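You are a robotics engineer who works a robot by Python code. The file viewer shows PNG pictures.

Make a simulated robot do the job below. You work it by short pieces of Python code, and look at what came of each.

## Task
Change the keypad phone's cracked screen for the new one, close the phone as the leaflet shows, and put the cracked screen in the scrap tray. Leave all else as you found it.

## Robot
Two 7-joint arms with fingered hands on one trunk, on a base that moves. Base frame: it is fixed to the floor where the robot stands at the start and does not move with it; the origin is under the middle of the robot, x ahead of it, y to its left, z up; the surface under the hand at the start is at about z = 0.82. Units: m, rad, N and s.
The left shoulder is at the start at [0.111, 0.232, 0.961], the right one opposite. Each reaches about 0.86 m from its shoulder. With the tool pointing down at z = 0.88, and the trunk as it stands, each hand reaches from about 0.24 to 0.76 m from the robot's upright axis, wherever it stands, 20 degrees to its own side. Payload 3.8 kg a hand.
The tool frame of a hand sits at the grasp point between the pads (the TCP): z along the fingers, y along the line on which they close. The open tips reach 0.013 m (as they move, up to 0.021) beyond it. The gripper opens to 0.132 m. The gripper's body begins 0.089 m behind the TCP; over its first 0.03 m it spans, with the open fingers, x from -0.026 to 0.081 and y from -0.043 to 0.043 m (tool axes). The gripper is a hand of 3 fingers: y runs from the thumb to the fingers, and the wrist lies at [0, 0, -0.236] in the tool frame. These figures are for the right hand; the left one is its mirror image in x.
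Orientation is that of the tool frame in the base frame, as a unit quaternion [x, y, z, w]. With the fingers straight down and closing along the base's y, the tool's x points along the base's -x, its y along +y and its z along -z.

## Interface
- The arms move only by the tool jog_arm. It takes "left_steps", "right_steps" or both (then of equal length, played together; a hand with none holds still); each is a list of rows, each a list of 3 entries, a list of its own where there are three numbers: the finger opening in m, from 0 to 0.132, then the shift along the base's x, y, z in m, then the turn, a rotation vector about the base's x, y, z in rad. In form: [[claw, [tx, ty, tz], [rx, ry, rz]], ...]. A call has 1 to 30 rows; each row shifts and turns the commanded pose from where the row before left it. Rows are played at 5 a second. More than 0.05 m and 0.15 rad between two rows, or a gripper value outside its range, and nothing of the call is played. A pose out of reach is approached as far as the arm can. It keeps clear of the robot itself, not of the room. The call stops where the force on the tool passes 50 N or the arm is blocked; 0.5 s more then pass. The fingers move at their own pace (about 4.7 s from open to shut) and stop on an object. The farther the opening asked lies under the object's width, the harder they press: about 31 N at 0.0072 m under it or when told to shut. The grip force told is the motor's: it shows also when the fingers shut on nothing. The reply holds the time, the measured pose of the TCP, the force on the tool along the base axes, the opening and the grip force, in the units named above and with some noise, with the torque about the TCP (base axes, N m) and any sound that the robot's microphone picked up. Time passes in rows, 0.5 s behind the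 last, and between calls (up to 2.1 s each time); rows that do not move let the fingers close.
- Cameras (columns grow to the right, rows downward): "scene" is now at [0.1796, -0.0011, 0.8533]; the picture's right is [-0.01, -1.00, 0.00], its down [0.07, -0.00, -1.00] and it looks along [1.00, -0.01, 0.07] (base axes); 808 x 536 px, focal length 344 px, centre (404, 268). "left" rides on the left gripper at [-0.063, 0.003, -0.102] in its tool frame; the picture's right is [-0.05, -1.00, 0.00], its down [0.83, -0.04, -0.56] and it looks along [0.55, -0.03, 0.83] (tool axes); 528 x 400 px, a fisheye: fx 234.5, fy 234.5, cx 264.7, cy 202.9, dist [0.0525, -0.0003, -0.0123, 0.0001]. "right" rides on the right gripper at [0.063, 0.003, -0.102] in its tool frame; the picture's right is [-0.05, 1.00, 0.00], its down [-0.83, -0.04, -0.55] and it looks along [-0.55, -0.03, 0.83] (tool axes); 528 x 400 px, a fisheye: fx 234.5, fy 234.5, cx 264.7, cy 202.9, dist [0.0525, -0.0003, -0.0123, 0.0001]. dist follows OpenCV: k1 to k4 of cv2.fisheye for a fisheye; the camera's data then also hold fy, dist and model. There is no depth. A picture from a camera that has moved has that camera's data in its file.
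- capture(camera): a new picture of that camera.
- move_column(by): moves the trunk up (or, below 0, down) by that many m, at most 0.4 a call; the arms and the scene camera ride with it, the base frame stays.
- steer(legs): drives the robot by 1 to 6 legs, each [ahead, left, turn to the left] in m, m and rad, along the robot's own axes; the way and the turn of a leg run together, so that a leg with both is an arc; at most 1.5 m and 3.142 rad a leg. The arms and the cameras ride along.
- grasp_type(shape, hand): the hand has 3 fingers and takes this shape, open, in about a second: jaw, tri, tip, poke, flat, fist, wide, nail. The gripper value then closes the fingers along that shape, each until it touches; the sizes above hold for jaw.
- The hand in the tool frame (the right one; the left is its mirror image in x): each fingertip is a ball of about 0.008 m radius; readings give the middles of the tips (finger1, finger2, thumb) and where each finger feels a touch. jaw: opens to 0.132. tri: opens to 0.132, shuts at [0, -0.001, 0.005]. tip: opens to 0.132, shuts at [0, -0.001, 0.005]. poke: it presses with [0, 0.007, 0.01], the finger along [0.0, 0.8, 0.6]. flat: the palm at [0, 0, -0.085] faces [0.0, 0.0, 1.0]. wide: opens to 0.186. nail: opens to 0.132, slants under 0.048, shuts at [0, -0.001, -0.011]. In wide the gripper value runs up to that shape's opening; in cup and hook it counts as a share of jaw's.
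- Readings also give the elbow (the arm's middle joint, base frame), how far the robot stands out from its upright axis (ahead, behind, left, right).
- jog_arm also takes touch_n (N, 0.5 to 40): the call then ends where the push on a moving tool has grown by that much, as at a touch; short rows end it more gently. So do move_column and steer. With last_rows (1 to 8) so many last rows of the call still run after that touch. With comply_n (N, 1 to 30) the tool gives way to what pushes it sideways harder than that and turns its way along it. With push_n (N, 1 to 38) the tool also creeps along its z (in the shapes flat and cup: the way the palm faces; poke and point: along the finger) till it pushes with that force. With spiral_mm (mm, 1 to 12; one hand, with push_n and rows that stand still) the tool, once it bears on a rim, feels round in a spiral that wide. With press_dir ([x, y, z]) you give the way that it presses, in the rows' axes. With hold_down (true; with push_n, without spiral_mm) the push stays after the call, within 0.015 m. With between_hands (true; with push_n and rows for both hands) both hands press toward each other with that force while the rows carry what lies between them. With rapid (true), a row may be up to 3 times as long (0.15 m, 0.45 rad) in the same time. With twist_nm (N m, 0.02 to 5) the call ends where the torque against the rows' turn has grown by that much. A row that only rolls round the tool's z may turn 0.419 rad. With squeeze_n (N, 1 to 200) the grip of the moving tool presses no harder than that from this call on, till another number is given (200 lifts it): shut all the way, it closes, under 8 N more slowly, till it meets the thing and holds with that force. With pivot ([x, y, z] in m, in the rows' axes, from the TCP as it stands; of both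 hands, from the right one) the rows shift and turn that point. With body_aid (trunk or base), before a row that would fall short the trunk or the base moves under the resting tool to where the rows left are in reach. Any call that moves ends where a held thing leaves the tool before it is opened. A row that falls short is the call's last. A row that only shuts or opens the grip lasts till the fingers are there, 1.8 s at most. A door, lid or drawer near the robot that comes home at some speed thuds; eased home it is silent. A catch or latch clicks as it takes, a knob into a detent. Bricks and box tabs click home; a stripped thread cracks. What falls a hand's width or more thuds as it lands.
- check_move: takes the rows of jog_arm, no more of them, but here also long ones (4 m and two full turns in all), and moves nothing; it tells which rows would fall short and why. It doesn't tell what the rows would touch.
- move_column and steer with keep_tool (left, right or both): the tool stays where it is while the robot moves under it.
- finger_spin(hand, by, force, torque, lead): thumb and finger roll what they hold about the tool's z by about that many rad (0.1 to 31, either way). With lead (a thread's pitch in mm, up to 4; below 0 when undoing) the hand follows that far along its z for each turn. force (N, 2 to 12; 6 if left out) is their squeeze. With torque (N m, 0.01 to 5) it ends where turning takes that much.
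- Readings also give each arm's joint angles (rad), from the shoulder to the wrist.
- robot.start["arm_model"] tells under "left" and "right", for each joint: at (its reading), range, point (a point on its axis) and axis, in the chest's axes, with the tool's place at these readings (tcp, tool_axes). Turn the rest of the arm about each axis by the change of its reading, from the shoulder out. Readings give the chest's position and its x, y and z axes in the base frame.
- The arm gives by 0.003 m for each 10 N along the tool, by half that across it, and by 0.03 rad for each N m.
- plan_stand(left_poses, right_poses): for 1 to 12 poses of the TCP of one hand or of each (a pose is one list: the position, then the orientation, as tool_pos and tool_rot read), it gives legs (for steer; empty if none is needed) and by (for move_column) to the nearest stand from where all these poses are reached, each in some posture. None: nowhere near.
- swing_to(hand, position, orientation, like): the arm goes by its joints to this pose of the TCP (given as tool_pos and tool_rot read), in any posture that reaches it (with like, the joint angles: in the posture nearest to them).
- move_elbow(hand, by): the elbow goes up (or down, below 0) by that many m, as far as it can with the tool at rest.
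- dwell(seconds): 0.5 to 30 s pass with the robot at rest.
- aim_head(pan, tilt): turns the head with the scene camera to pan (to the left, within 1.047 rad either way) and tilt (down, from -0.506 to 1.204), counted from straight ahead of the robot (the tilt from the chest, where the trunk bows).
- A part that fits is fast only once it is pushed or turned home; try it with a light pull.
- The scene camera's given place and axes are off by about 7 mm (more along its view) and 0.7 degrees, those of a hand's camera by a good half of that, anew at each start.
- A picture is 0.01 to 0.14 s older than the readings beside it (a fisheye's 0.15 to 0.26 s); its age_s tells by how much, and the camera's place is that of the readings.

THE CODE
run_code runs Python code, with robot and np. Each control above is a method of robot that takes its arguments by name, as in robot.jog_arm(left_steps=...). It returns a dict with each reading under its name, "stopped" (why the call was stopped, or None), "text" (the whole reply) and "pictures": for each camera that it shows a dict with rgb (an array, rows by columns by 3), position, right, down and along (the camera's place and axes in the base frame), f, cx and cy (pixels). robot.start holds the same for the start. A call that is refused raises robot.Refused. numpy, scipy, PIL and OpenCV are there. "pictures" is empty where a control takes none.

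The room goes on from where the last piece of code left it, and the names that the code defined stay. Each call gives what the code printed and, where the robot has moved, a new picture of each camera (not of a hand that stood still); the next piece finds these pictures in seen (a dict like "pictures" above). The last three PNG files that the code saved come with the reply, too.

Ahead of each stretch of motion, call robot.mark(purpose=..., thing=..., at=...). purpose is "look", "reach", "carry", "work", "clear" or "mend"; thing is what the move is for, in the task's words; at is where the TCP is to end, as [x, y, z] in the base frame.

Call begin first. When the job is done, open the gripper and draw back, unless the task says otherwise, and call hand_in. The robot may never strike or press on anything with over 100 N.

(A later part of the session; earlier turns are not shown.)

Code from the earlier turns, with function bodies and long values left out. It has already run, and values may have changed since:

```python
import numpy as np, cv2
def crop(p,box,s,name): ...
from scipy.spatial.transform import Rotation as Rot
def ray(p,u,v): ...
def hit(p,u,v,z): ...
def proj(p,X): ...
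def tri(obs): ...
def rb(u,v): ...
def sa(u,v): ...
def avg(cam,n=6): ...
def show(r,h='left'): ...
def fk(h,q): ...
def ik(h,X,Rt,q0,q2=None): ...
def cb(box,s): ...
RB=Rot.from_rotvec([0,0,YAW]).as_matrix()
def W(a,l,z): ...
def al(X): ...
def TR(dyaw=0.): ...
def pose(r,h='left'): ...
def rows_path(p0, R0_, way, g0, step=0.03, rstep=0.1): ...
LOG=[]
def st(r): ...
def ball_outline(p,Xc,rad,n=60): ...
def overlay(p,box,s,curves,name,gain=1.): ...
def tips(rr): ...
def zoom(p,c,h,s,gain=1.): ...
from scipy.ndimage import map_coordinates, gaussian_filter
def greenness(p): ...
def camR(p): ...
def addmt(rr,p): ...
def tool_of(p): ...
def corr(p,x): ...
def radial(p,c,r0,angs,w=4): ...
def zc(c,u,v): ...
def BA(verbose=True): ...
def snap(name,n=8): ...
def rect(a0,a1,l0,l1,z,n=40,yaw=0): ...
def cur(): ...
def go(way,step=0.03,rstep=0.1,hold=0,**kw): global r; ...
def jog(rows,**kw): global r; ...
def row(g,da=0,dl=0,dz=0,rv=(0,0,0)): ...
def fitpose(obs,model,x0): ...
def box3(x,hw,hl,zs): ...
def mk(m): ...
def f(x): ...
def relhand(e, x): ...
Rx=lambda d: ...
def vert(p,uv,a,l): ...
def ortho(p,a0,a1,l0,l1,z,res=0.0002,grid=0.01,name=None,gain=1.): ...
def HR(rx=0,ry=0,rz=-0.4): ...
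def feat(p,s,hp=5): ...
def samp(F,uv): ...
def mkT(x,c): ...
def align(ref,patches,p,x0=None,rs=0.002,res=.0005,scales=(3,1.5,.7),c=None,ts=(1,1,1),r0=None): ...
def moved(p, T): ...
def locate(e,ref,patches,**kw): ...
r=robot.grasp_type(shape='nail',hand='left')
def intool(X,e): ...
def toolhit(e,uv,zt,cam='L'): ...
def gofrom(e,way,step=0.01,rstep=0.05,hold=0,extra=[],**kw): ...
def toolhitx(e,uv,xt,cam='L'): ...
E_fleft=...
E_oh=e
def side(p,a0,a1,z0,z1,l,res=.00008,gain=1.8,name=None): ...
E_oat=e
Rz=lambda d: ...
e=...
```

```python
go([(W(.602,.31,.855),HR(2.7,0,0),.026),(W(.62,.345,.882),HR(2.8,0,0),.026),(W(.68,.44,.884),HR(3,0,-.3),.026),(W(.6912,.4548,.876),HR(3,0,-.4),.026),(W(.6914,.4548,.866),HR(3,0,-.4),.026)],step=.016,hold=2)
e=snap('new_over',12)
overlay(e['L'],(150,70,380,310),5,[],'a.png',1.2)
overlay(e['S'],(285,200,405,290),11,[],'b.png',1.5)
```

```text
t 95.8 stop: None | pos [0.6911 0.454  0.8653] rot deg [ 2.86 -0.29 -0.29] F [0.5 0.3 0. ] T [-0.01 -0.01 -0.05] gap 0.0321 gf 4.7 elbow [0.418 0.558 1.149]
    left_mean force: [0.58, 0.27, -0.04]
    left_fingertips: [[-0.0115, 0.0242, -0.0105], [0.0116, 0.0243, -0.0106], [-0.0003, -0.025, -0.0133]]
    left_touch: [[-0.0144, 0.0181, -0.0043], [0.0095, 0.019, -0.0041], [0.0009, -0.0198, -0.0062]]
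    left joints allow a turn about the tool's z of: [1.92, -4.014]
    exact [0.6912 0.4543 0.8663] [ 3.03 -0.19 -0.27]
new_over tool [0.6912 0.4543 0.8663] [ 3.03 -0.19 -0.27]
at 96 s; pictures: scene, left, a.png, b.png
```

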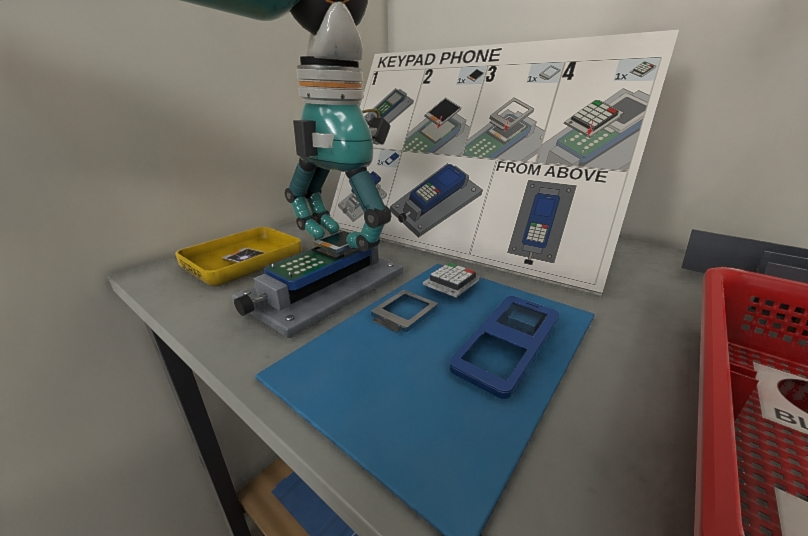

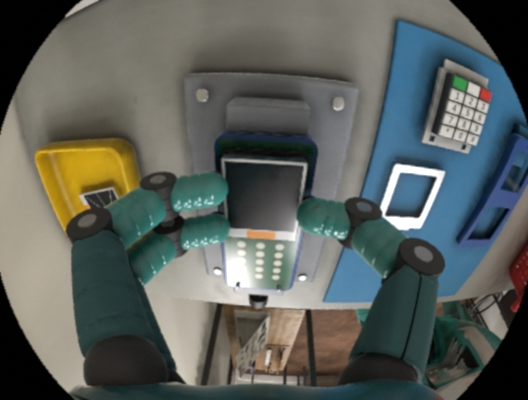

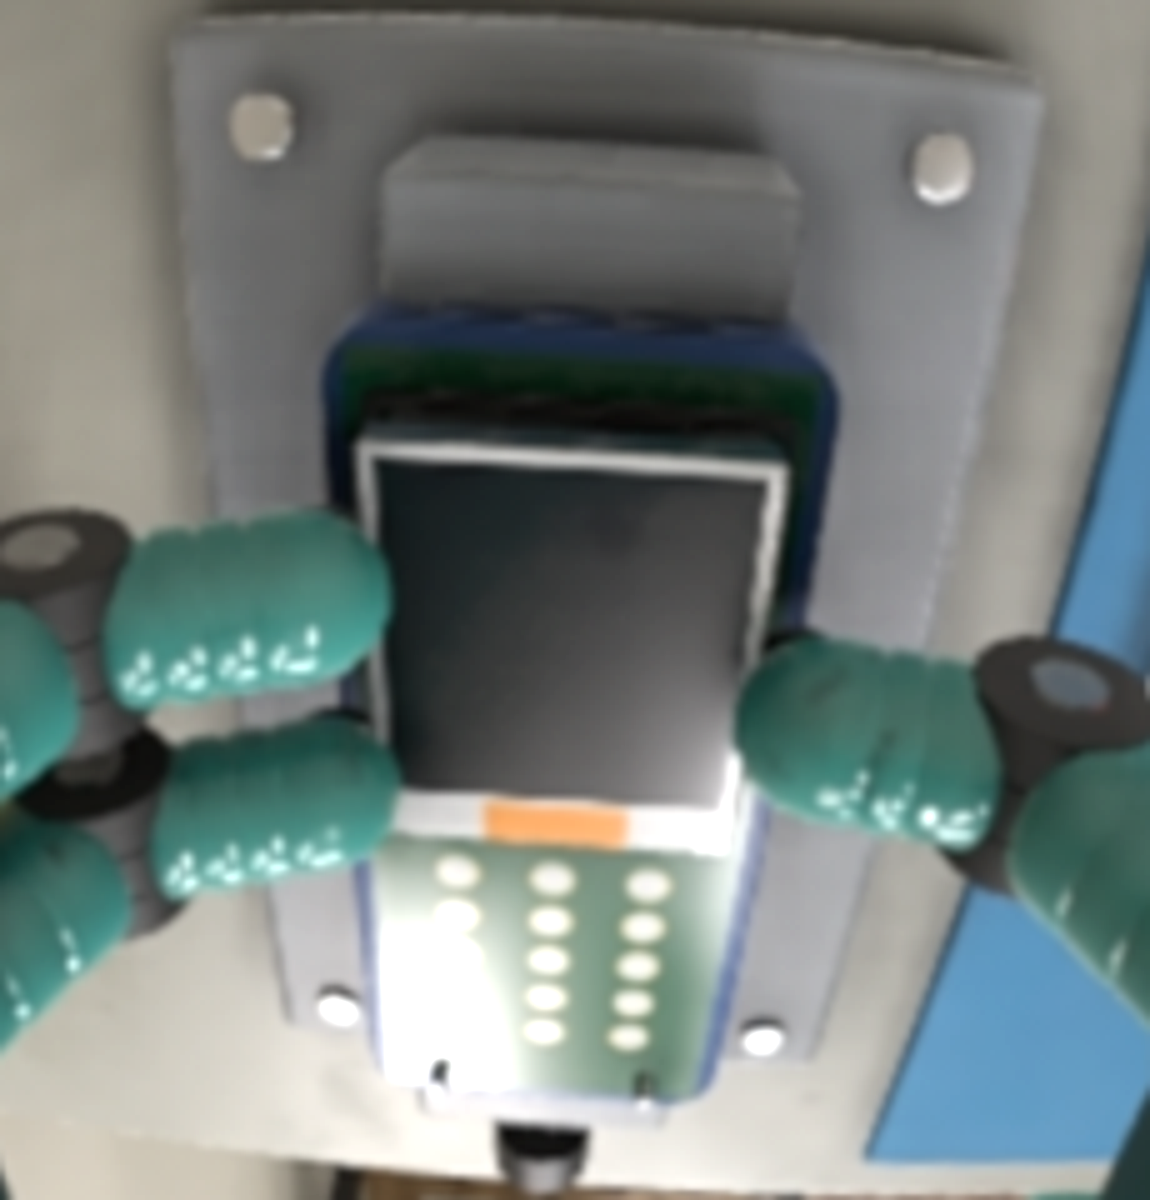

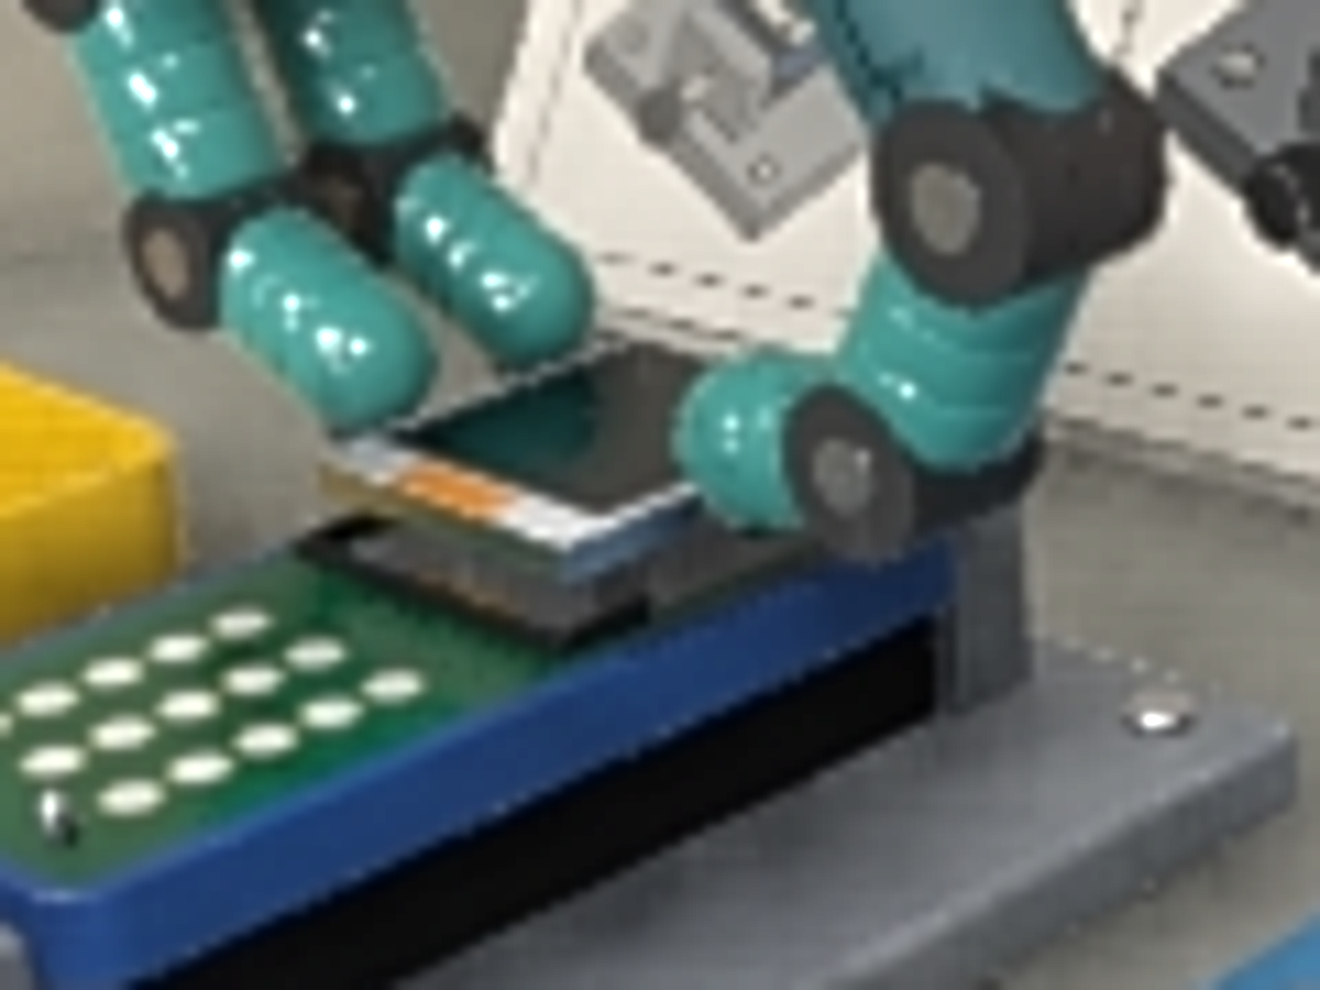

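```python
def align2(sets,c,x0=None,rs=0.002,res=.0005,scales=(2,1.2,.6),ts=(1,1,1)):
    S=[]
    for ref,patches,p,wt in sets:
        G=[]
        for a0,a1,l0,l1,z in patches:
            LL,AA=np.meshgrid(np.arange(l0,l1,res),np.arange(a0,a1,res));G.append(np.stack([AA,LL,AA*0+z],-1))
        S.append((ref,G,p,wt))
    c=np.array(c);x=np.zeros(6) if x0 is None else np.array(x0,float);xp=x.copy()
    def hpn(I):
        I=I-gaussian_filter(I,(8,8,0));return I/(I.std()+1e-6)
    for s_ in scales:
        D=[]
        for ref,G,p,wt in S:
            k=s_*(1 if ref.get('model')=='fisheye' else .7);Fr=feat(ref,k);Fc=feat(p,k)
            D+=[(g,hpn(samp(Fr,proj(ref,g@RB.T))),Fc,p,wt) for g in G]
        def parts(x):
            T=mkT(x,c);return [(hpn(samp(Fc,proj(p,(g@T[:3,:3].T+T[:3,3])@RB.T)))-I).ravel()*.25 for g,I,Fc,p,wt in D]
        wts=np.r_[np.concatenate([np.full(d[1].size,d[4]) for d in D]),np.ones(6)]
        def f(x): return np.concatenate(parts(x)+[(x[3:]-xp[3:])/rs,(x[:3]-xp[:3])/np.array(ts)])
        for it in range(15):
            r0_=f(x);J=np.stack([(f(x+np.eye(6)[i]*h)-f(x-np.eye(6)[i]*h))/h/2 for i,h in enumerate([1e-4]*3+[2e-3]*3)],1)
            w=wts/np.sqrt(1+(r0_/.2)**2);w[-6:]=1
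            dx=np.linalg.lstsq(J*w[:,None],-r0_*w,rcond=None)[0];x+=dx
            if np.abs(dx[:3]).max()<1e-5: break
    return x,mkT(x,c),np.round([1-np.mean((q*4)**2)/2 for q in parts(x)],2)
FAR=[(.731,.753,.486,.506,.835),(.731,.753,.403,.423,.835),(.7185,.727,.429,.482,.8605),(.727,.741,.432,.479,.857)]
DOT2=(.618,.649,.439,.461,.861)
NEARS=[(.583,.597,.487,.50,.835),(.583,.597,.411,.424,.835)]
SSTAT=[(.608,.657,.434,.477,.861),(.59,.607,.433,.478,.857)]
def loc(e,ref,patches,sref=None,spatch=SSTAT,x0=None):
    x,T,q=align2([(ref,patches,e['L'],1.)],al(e['t']),rs=.0006,x0=x0);Ti=np.linalg.inv(T)
    e['Lt']=moved(e['L'],Ti);e['tt']=Ti[:3,:3]@al(e['t'])+Ti[:3,3];e['Rt']=RB@Ti[:3,:3]@RB.T@e['R']
    print(e['name'],'true tool',e['tt'],np.degrees(al(Rot.from_matrix(e['Rt']@TR().T).as_rotvec())).round(2),q,(x[:3]*1000).round(1))
    if sref is not None:
        x,T,q=align2([(sref,spatch,e['S'],1.)],[.66,.455,.86],rs=1e-5,ts=(.0003,.0003,.0003));e['St']=moved(e['S'],np.linalg.inv(T));print('  scene shift',(x[:3]*1000).round(2),q)
def part(e,refL,pL,refS,pS,c,x0,rs=.02,each=True):
    sets=[(refL,pL,e['Lt'],1.),(refS,pS,e['St'],.6)]
    for nm,ss in ([('hand',sets[:1])] if each else [])+[('both',sets)]:
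        x,T,q=align2(ss,c,x0=x0,rs=rs);print('  ',nm,'offset mm',(x[:3]*1000).round(2),'deg',np.degrees(x[3:]).round(2),q)
    return x
SCP=[(.7115,.7158,.4352,.4753,.8655),(.6685,.677,.442,.468,.8655),(.700,.712,.4352,.440,.8655)]
SCS=[(.6682,.678,.436,.470,.8655),(.700,.7145,.468,.475,.8655)]
loc(e,E_oat['Lt'],FAR+[DOT2],E_oat['S'])
xs=part(e,E_oat['Lt'],SCP,E_oat['S'],SCS,[.6916,.4553,.8655],[0,0,.007,0,0,0])
for x in LOG:
    if x['name'] in('old_grip','old_lift'):
        loc(x,E_oat['Lt'],FAR+[DOT2],E_oat['S']);part(x,E_oat['Lt'],SCP,E_oat['S'],SCS,[.6916,.4553,.8655],[0,0,x['tt'][2]-.8586,0,0,0])
```

```text
new_over true tool [0.6912 0.4546 0.8652] [ 3.03 -0.19 -0.28] [0.98 0.97 0.82 0.85 0.98] [-0.  -0.3  1.1]
  scene shift [0.05 0.08 0.03] [0.99 1.  ]
   hand offset mm [ 0.94 -0.14  7.09] deg [ 0.25 -0.15  0.42] [0.95 0.97 0.91]
   both offset mm [ 1.02 -0.13  7.24] deg [ 0.31 -0.23  0.46] [0.95 0.97 0.91 0.98 0.87]
old_grip true tool [0.691  0.4552 0.8583] [ 4.06  0.13 -0.51] [0.97 0.99 0.97 0.99 1.  ] [ 0.2  0.9 -0.4]
  scene shift [0.02 0.03 0.04] [1. 1.]
   hand offset mm [-0.55  0.36 -0.19] deg [ 0.28  0.08 -0.03] [0.99 0.99 0.99]
   both offset mm [-0.44  0.37 -0.  ] deg [0.07 0.01 0.01] [0.99 0.99 0.99 0.98 0.93]
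old_lift true tool [0.6907 0.4557 0.865 ] [ 4.06  0.05 -0.5 ] [0.97 0.97 0.86 0.9  0.99] [ 0.4 -0.8  0.7]
  scene shift [-0.04  0.03  0.04] [0.99 1.  ]
   hand offset mm [-0.58  0.83  5.99] deg [0.47 0.11 0.29] [0.98 0.98 0.96]
   both offset mm [-0.44  0.86  6.24] deg [ 0.82 -0.05  0.17] [0.98 0.98 0.96 0.97 0.84]
at 96 s; pictures: none, as the robot has not moved
```

```python
jog([row(.026,-.0003,.00003,-.0013,rv=np.radians([0,.05,-.13]))]*3+[row(.026)])
e=snap('new_over2',12);loc(e,E_oat['Lt'],FAR+[DOT2],E_oat['S'])
xs=part(e,E_oat['Lt'],SCP,E_oat['S'],SCS,[.6916,.4553,.8655],[0,0,.003,0,0,0])
```

```text
t 96.7 stop: None | pos [0.6908 0.4546 0.8614] rot deg [ 2.94 -0.14 -0.91] F [-0.2 -0.2 -0.1] T [-0.03  0.   -0.01] gap 0.0321 gf 4.9 elbow [0.419 0.555 1.149]
    left_fingertips: [[-0.0115, 0.0242, -0.0105], [0.0116, 0.0243, -0.0106], [-0.0003, -0.025, -0.0133]]
    left_touch: [[-0.0135, 0.0191, -0.0039], [0.0112, 0.0189, -0.0044], [0.0, -0.019, -0.0053]]
    left joints allow a turn about the tool's z of: [1.92, -4.014]
    exact [0.691  0.4549 0.8617] [ 2.97 -0.24 -0.78]
new_over2 tool [0.691  0.4549 0.8617] [ 2.97 -0.24 -0.78]
new_over2 true tool [0.6909 0.4554 0.8619] [ 2.97 -0.22 -0.79] [0.98 0.98 0.88 0.94 0.99] [ 0.1 -0.4 -0.1]
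  scene shift [0.06 0.03 0.04] [1. 1.]
   hand offset mm [0.49 0.65 3.71] deg [ 0.06 -0.27 -0.07] [0.96 0.97 0.93]
   both offset mm [0.21 0.59 3.23] deg [ 0.13  0.12 -0.12] [0.96 0.97 0.93 0.97 0.89]
at 97 s; pictures: scene, left
```

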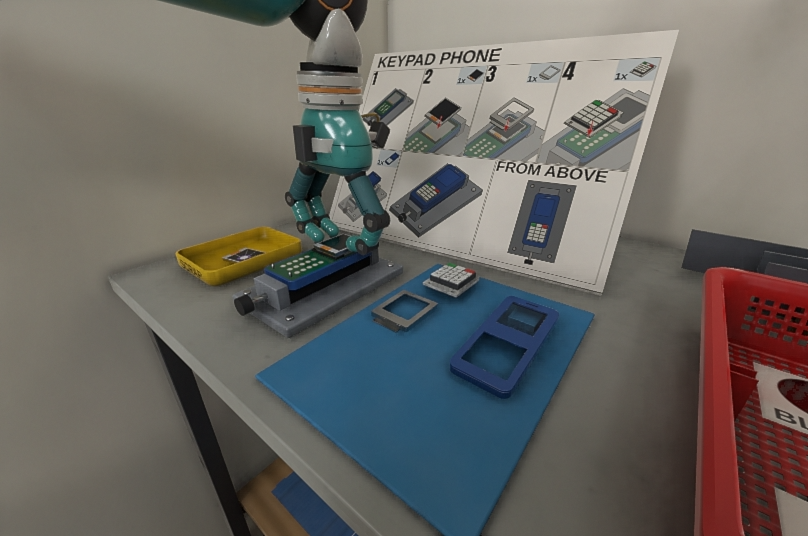

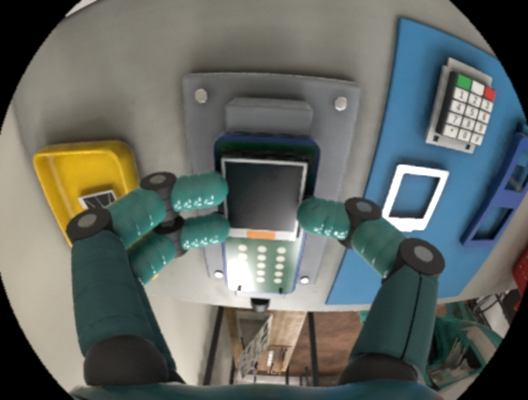

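```python
jog([row(.026,-.0003,-.0006,-.0003),row(.026,dz=-.0005)]+[row(.026,dz=-.0007)]*5,touch_n=2)
e=snap('new_in',12);loc(e,E_oat['Lt'],FAR+[DOT2],E_oat['S'])
xs=part(e,E_oat['Lt'],SCP,E_oat['S'],SCS,[.6916,.4553,.8655],[0,0,.001,0,0,0])
overlay(e['L'],(170,110,360,290),6.5,[],'a.png',1.4)
overlay(e['S'],(285,200,405,290),11,[],'b.png',1.5)
```

```text
t 99.0 stop: stopped in row 7 (left hand): the force on the tool changed by as much as was asked; the commanded pose now lies on the row's line, as far along as the tool got | pos [0.691  0.455  0.8587] rot deg [ 2.94 -0.14 -0.91] F [-0.3  0.2  0.1] T [0.01 0.02 0.01] gap 0.0321 gf 5.5 elbow [0.42  0.558 1.144]
    left_fingertips: [[-0.0115, 0.0242, -0.0105], [0.0116, 0.0243, -0.0106], [0.0002, -0.0249, -0.0117]]
    left_touch: [[-0.0141, 0.0192, -0.0034], [0.012, 0.0186, -0.0041], [0.0023, -0.0195, -0.0056]]
    left joints allow a turn about the tool's z of: [1.92, -4.014]
    stopped in row 7 (left hand): the force on the tool changed by as much as was asked; the commanded pose now lies on the row's line, as far along as the tool got
    exact [0.6913 0.4547 0.8584] [ 3.   -0.27 -0.82]
new_in tool [0.6913 0.4547 0.8584] [ 3.   -0.27 -0.82]
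new_in true tool [0.6906 0.4546 0.8583] [ 3.   -0.25 -0.82] [0.94 0.98 0.97 0.97 0.99] [0.7 0.1 0.1]
  scene shift [0. 0. 0.] [1. 1.]
   hand offset mm [ 0.23 -0.42  0.23] deg [ 0.37 -0.09  0.11] [0.97 0.97 0.94]
   both offset mm [ 0.26 -0.41  0.28] deg [ 0.47 -0.12  0.08] [0.97 0.97 0.94 0.97 0.9 ]
at 99 s; pictures: scene, a.png, b.png
```

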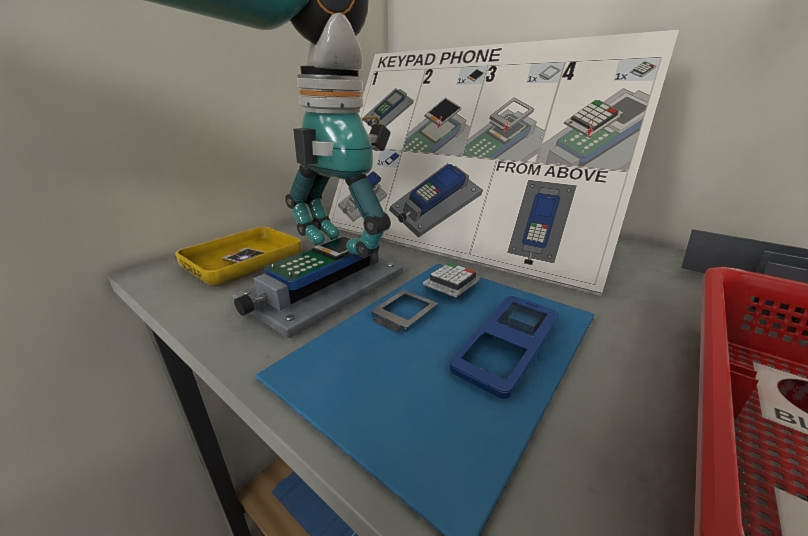

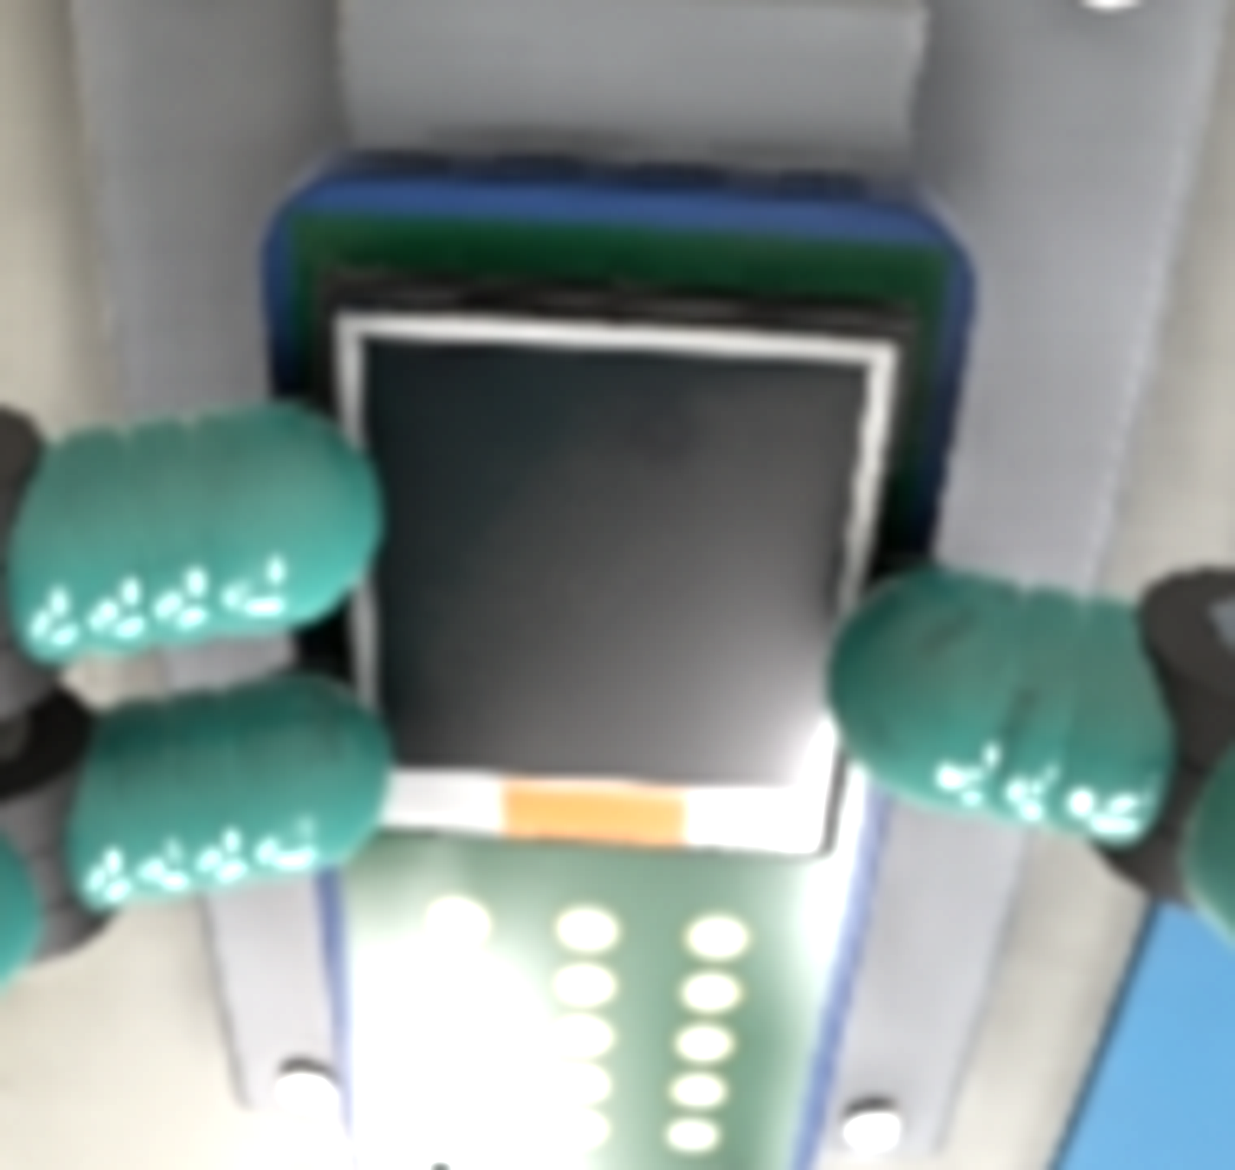

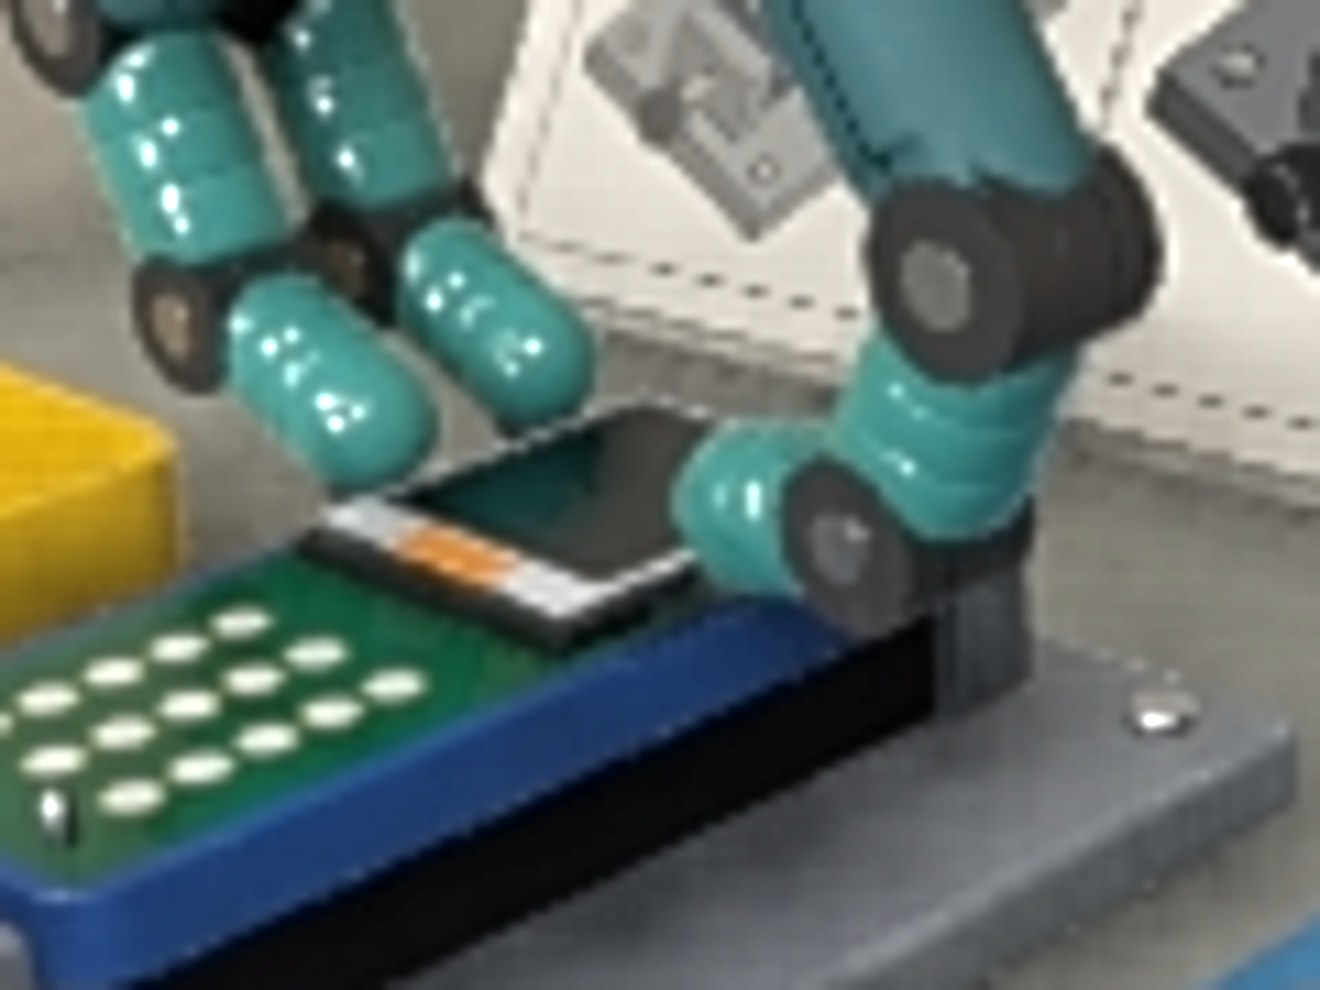

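```python
robot.mark(purpose='clear',thing='new screen',at=W(.6916,.455,.877).tolist())
jog([row(.038),row(.042),row(.045,dz=.002),row(.047,dz=.006),row(.047,dz=.010)])
e=snap('new_left',12);E_nleft=e;loc(e,E_oh['Lt'],FAR+[DOT2],E_oh['S'])
xs=part(e,E_oh['Lt'],SCP,E_oh['S'],SCS+[(.68,.7145,.4352,.440,.8655)],[.6916,.4553,.8655],[0,0,0,0,0,0])
overlay(e['S'],(285,195,405,285),11,[],'b.png',1.5)
ortho(E_fleft['L'],.63,.715,.31,.38,.8305,res=.0001,name='a.png',grid=.005)
```

```text
t 101.2 stop: None | pos [0.6908 0.4545 0.8762] rot deg [ 2.79 -0.43 -0.76] F [-0.4 -0.5  0.1] T [-0.02  0.01  0.01] gap 0.0479 gf 0.1 elbow [0.421 0.559 1.157]
    left_fingertips: [[-0.0118, 0.0318, -0.0109], [0.0114, 0.0319, -0.011], [-0.0002, -0.0331, -0.0119]]
    left joints allow a turn about the tool's z of: [1.92, -4.014]
    exact [0.6919 0.456  0.8763] [ 3.01 -0.4  -0.74]
new_left tool [0.6919 0.456  0.8763] [ 3.01 -0.4  -0.74]
new_left true tool [0.6921 0.4542 0.8772] [ 3.01 -0.4  -0.73] [0.98 0.96 0.97 0.96 0.97] [-0.2  1.9 -0.9]
  scene shift [ 0.05  0.02 -0.  ] [0.99 0.99]
   hand offset mm [ 0.63 -0.19  0.43] deg [ 0.14 -0.03 -0.07] [0.96 0.99 0.91]
   both offset mm [ 0.39 -0.22 -0.05] deg [ 0.08  0.2  -0.01] [0.96 0.98 0.9  0.96 0.92 0.9 ]
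at 101 s; pictures: scene, left, b.png, a.png
```

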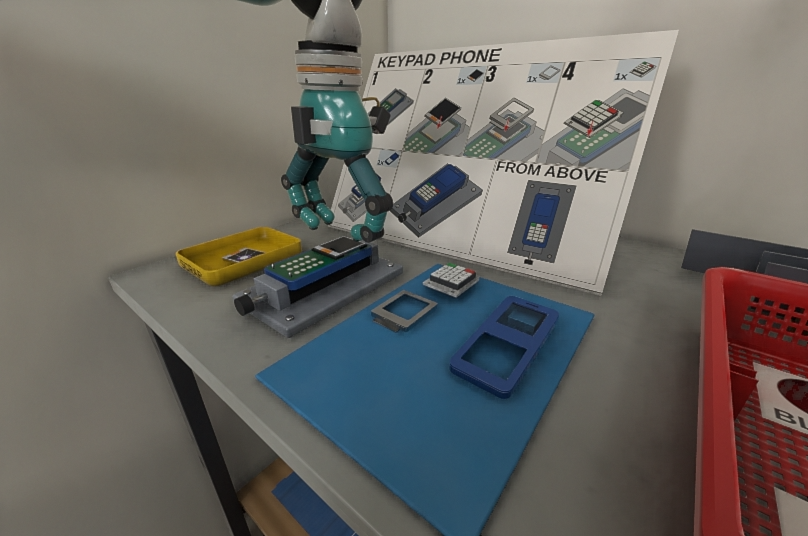

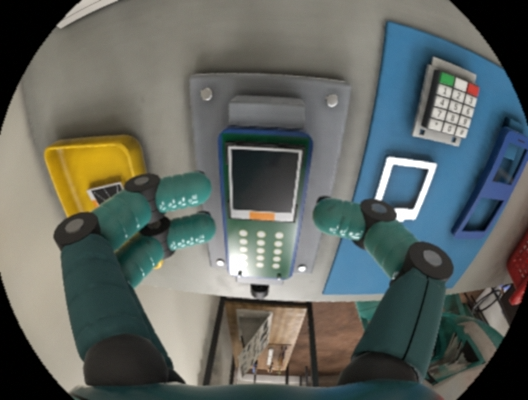

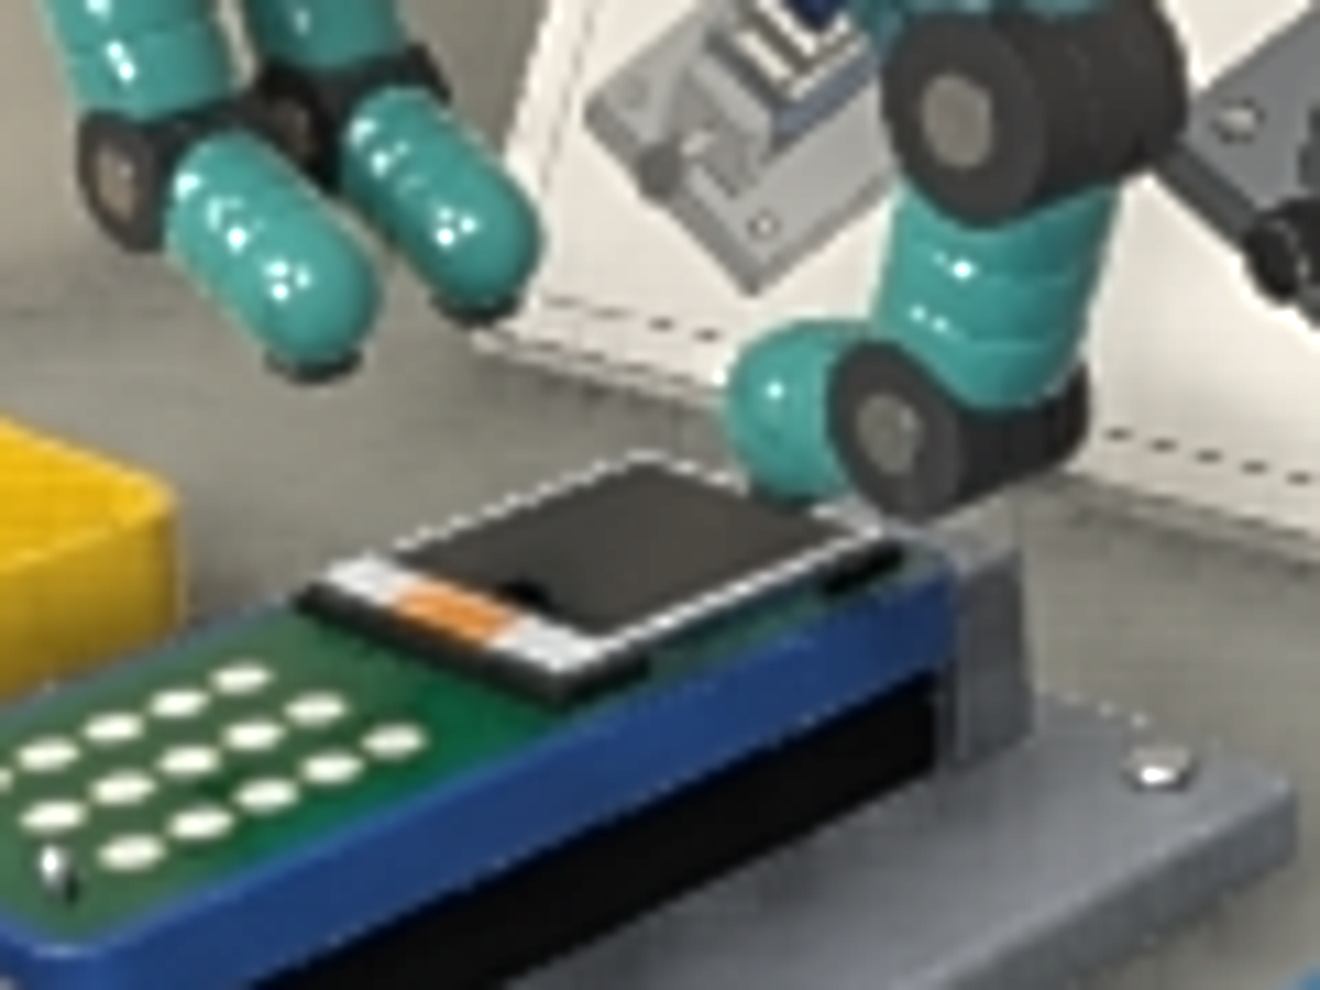

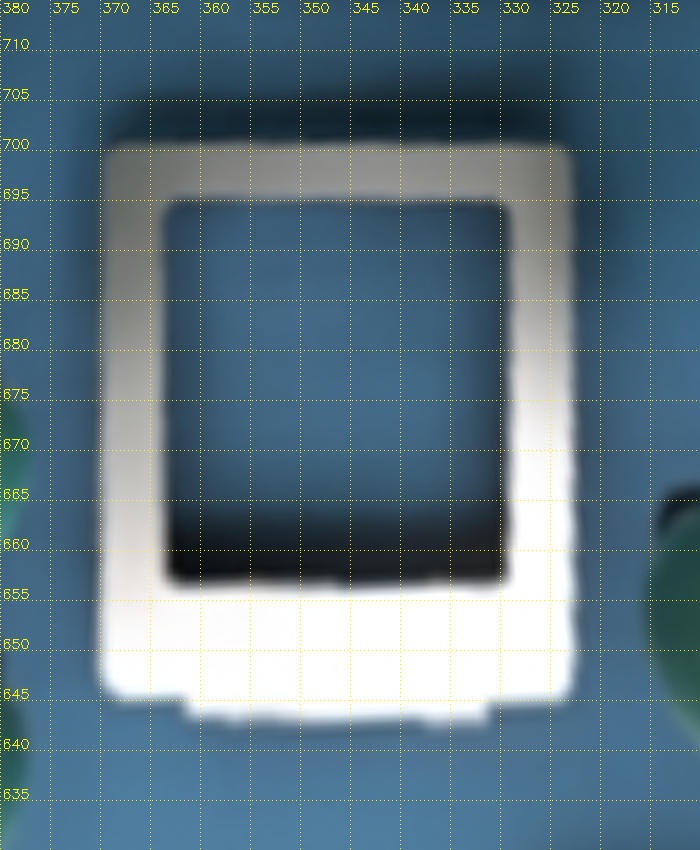

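```python
robot.mark(purpose='reach',thing='screen frame',at=W(.674,.3465,.8235).tolist())
gofrom(e,[(W(.686,.42,.884),HR(2,0),.048),(W(.677,.36,.87),HR(1,0),.048),(W(.674,.3465,.85),HR(.6,0,-.3),.048),(W(.674,.3465,.834),HR(.6,0,-.3),.048)],step=.016,hold=1)
e=snap('frame2_hover',10)
ortho(e['L'],.63,.715,.31,.38,.8305,res=.0001,name='a.png',grid=.005)
overlay(e['S'],(340,250,490,360),8,[],'c.png',1.5)
```

```text
t 103.8 stop: None | pos [0.6711 0.3476 0.8312] rot deg [ 0.73  0.35 -0.65] F [-0.3  0.2 -0.9] T [-0.04 -0.   -0.02] gap 0.0483 gf 0.1 elbow [0.447 0.531 1.125]
    left_fingertips: [[-0.0118, 0.0318, -0.0109], [0.0123, 0.0318, -0.0108], [-0.0002, -0.0331, -0.0119]]
    left joints allow a turn about the tool's z of: [2.094, -3.84]
    exact [0.6707 0.3477 0.831 ] [ 0.72  0.42 -0.75]
frame2_hover tool [0.6707 0.3477 0.831 ] [ 0.72  0.42 -0.75]
at 104 s; pictures: scene, left, a.png, c.png
```

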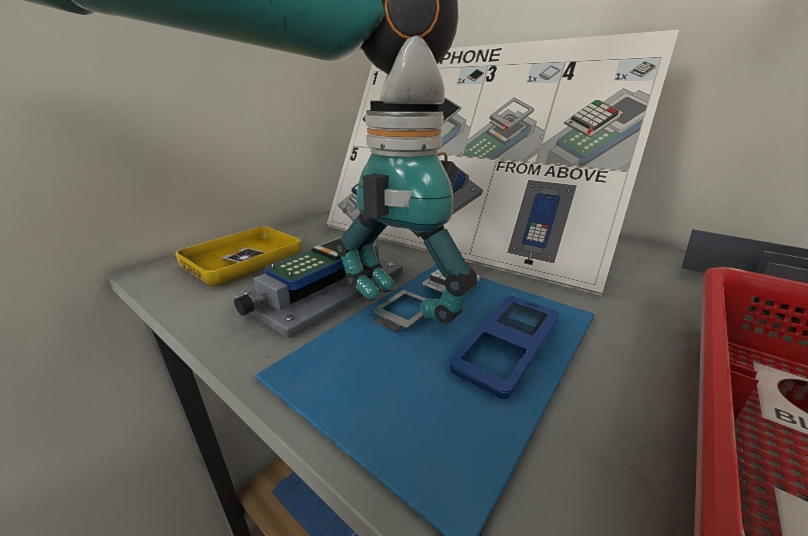

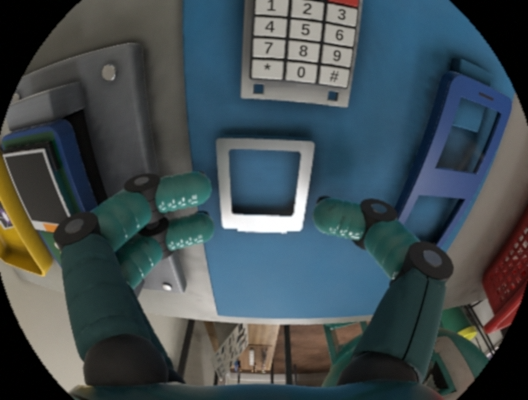

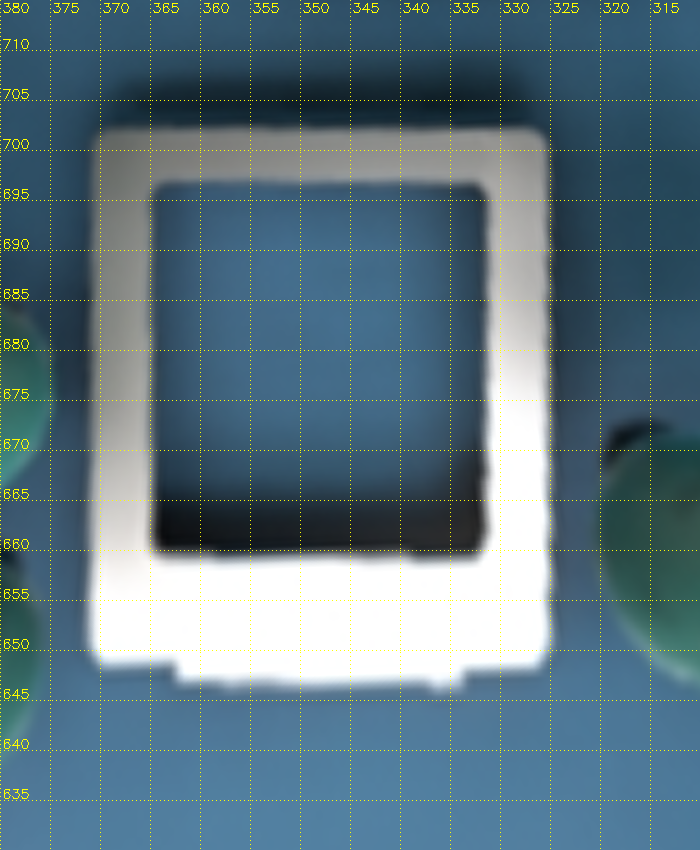

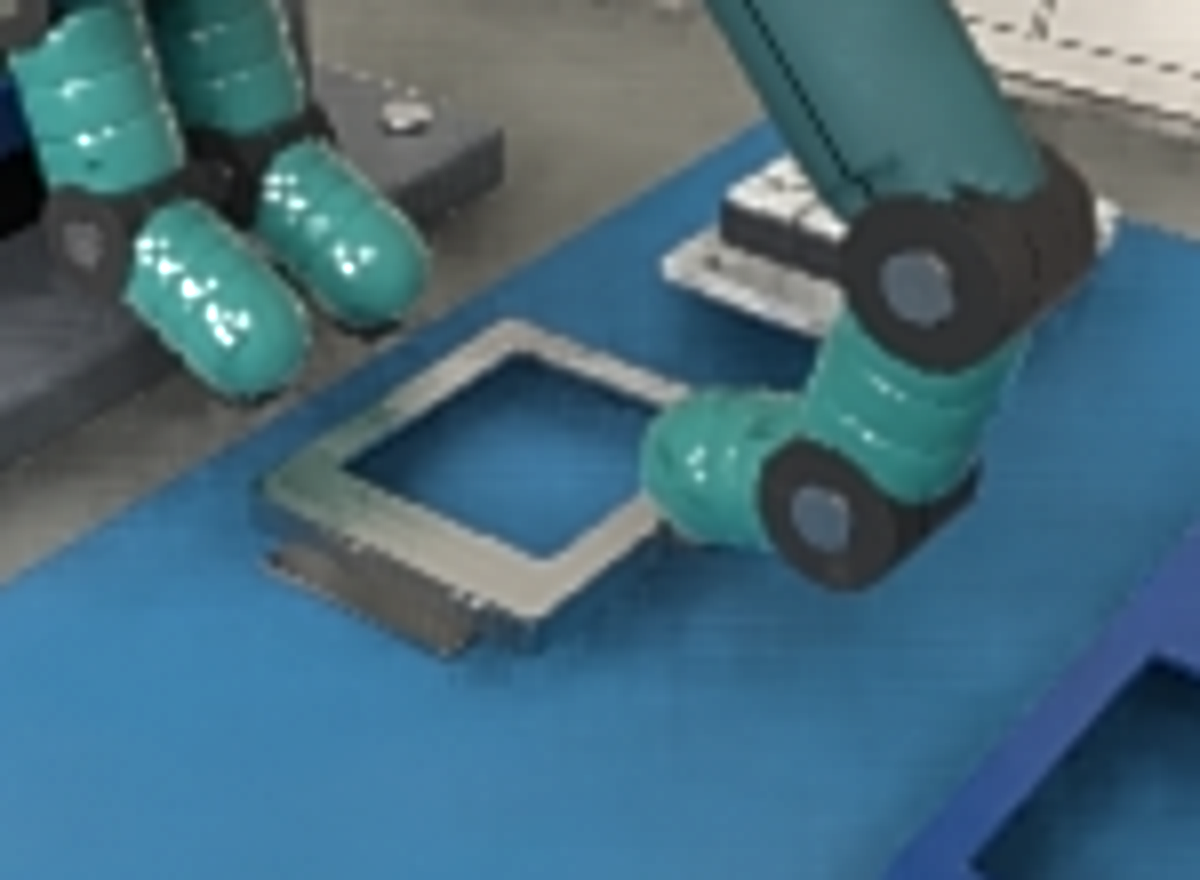

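```python
E_f2h=e
jog([row(.046,.001,0,-.0017,rv=np.radians([0,-.07,.07]))]*4+[row(.046)],touch_n=2)
e=snap('frame2_at',10)
ortho(e['L'],.63,.715,.31,.38,al(e['t'])[2]+.0065,res=.0001,name='a.png',grid=.005)
overlay(e['S'],(340,250,490,360),8,[],'c.png',1.5)
overlay(e['L'],(150,90,380,300),5.5,[],'b.png')
```

```text
t 105.2 stop: None | pos [0.6757 0.3464 0.8275] rot deg [ 0.62  0.32 -0.15] F [-0.6 -0.5 -0.2] T [-0.01  0.03 -0.01] gap 0.0438 gf 0.0 elbow [0.452 0.526 1.122]
    left_fingertips: [[-0.0119, 0.0317, -0.011], [0.0118, 0.0314, -0.0107], [-0.0006, -0.0322, -0.0121]]
    left joints allow a turn about the tool's z of: [2.094, -3.84]
    exact [0.6762 0.3484 0.827 ] [ 0.72  0.32 -0.18]
frame2_at tool [0.6762 0.3484 0.827 ] [ 0.72  0.32 -0.18]
at 105 s; pictures: scene, left, a.png, c.png, b.png
```

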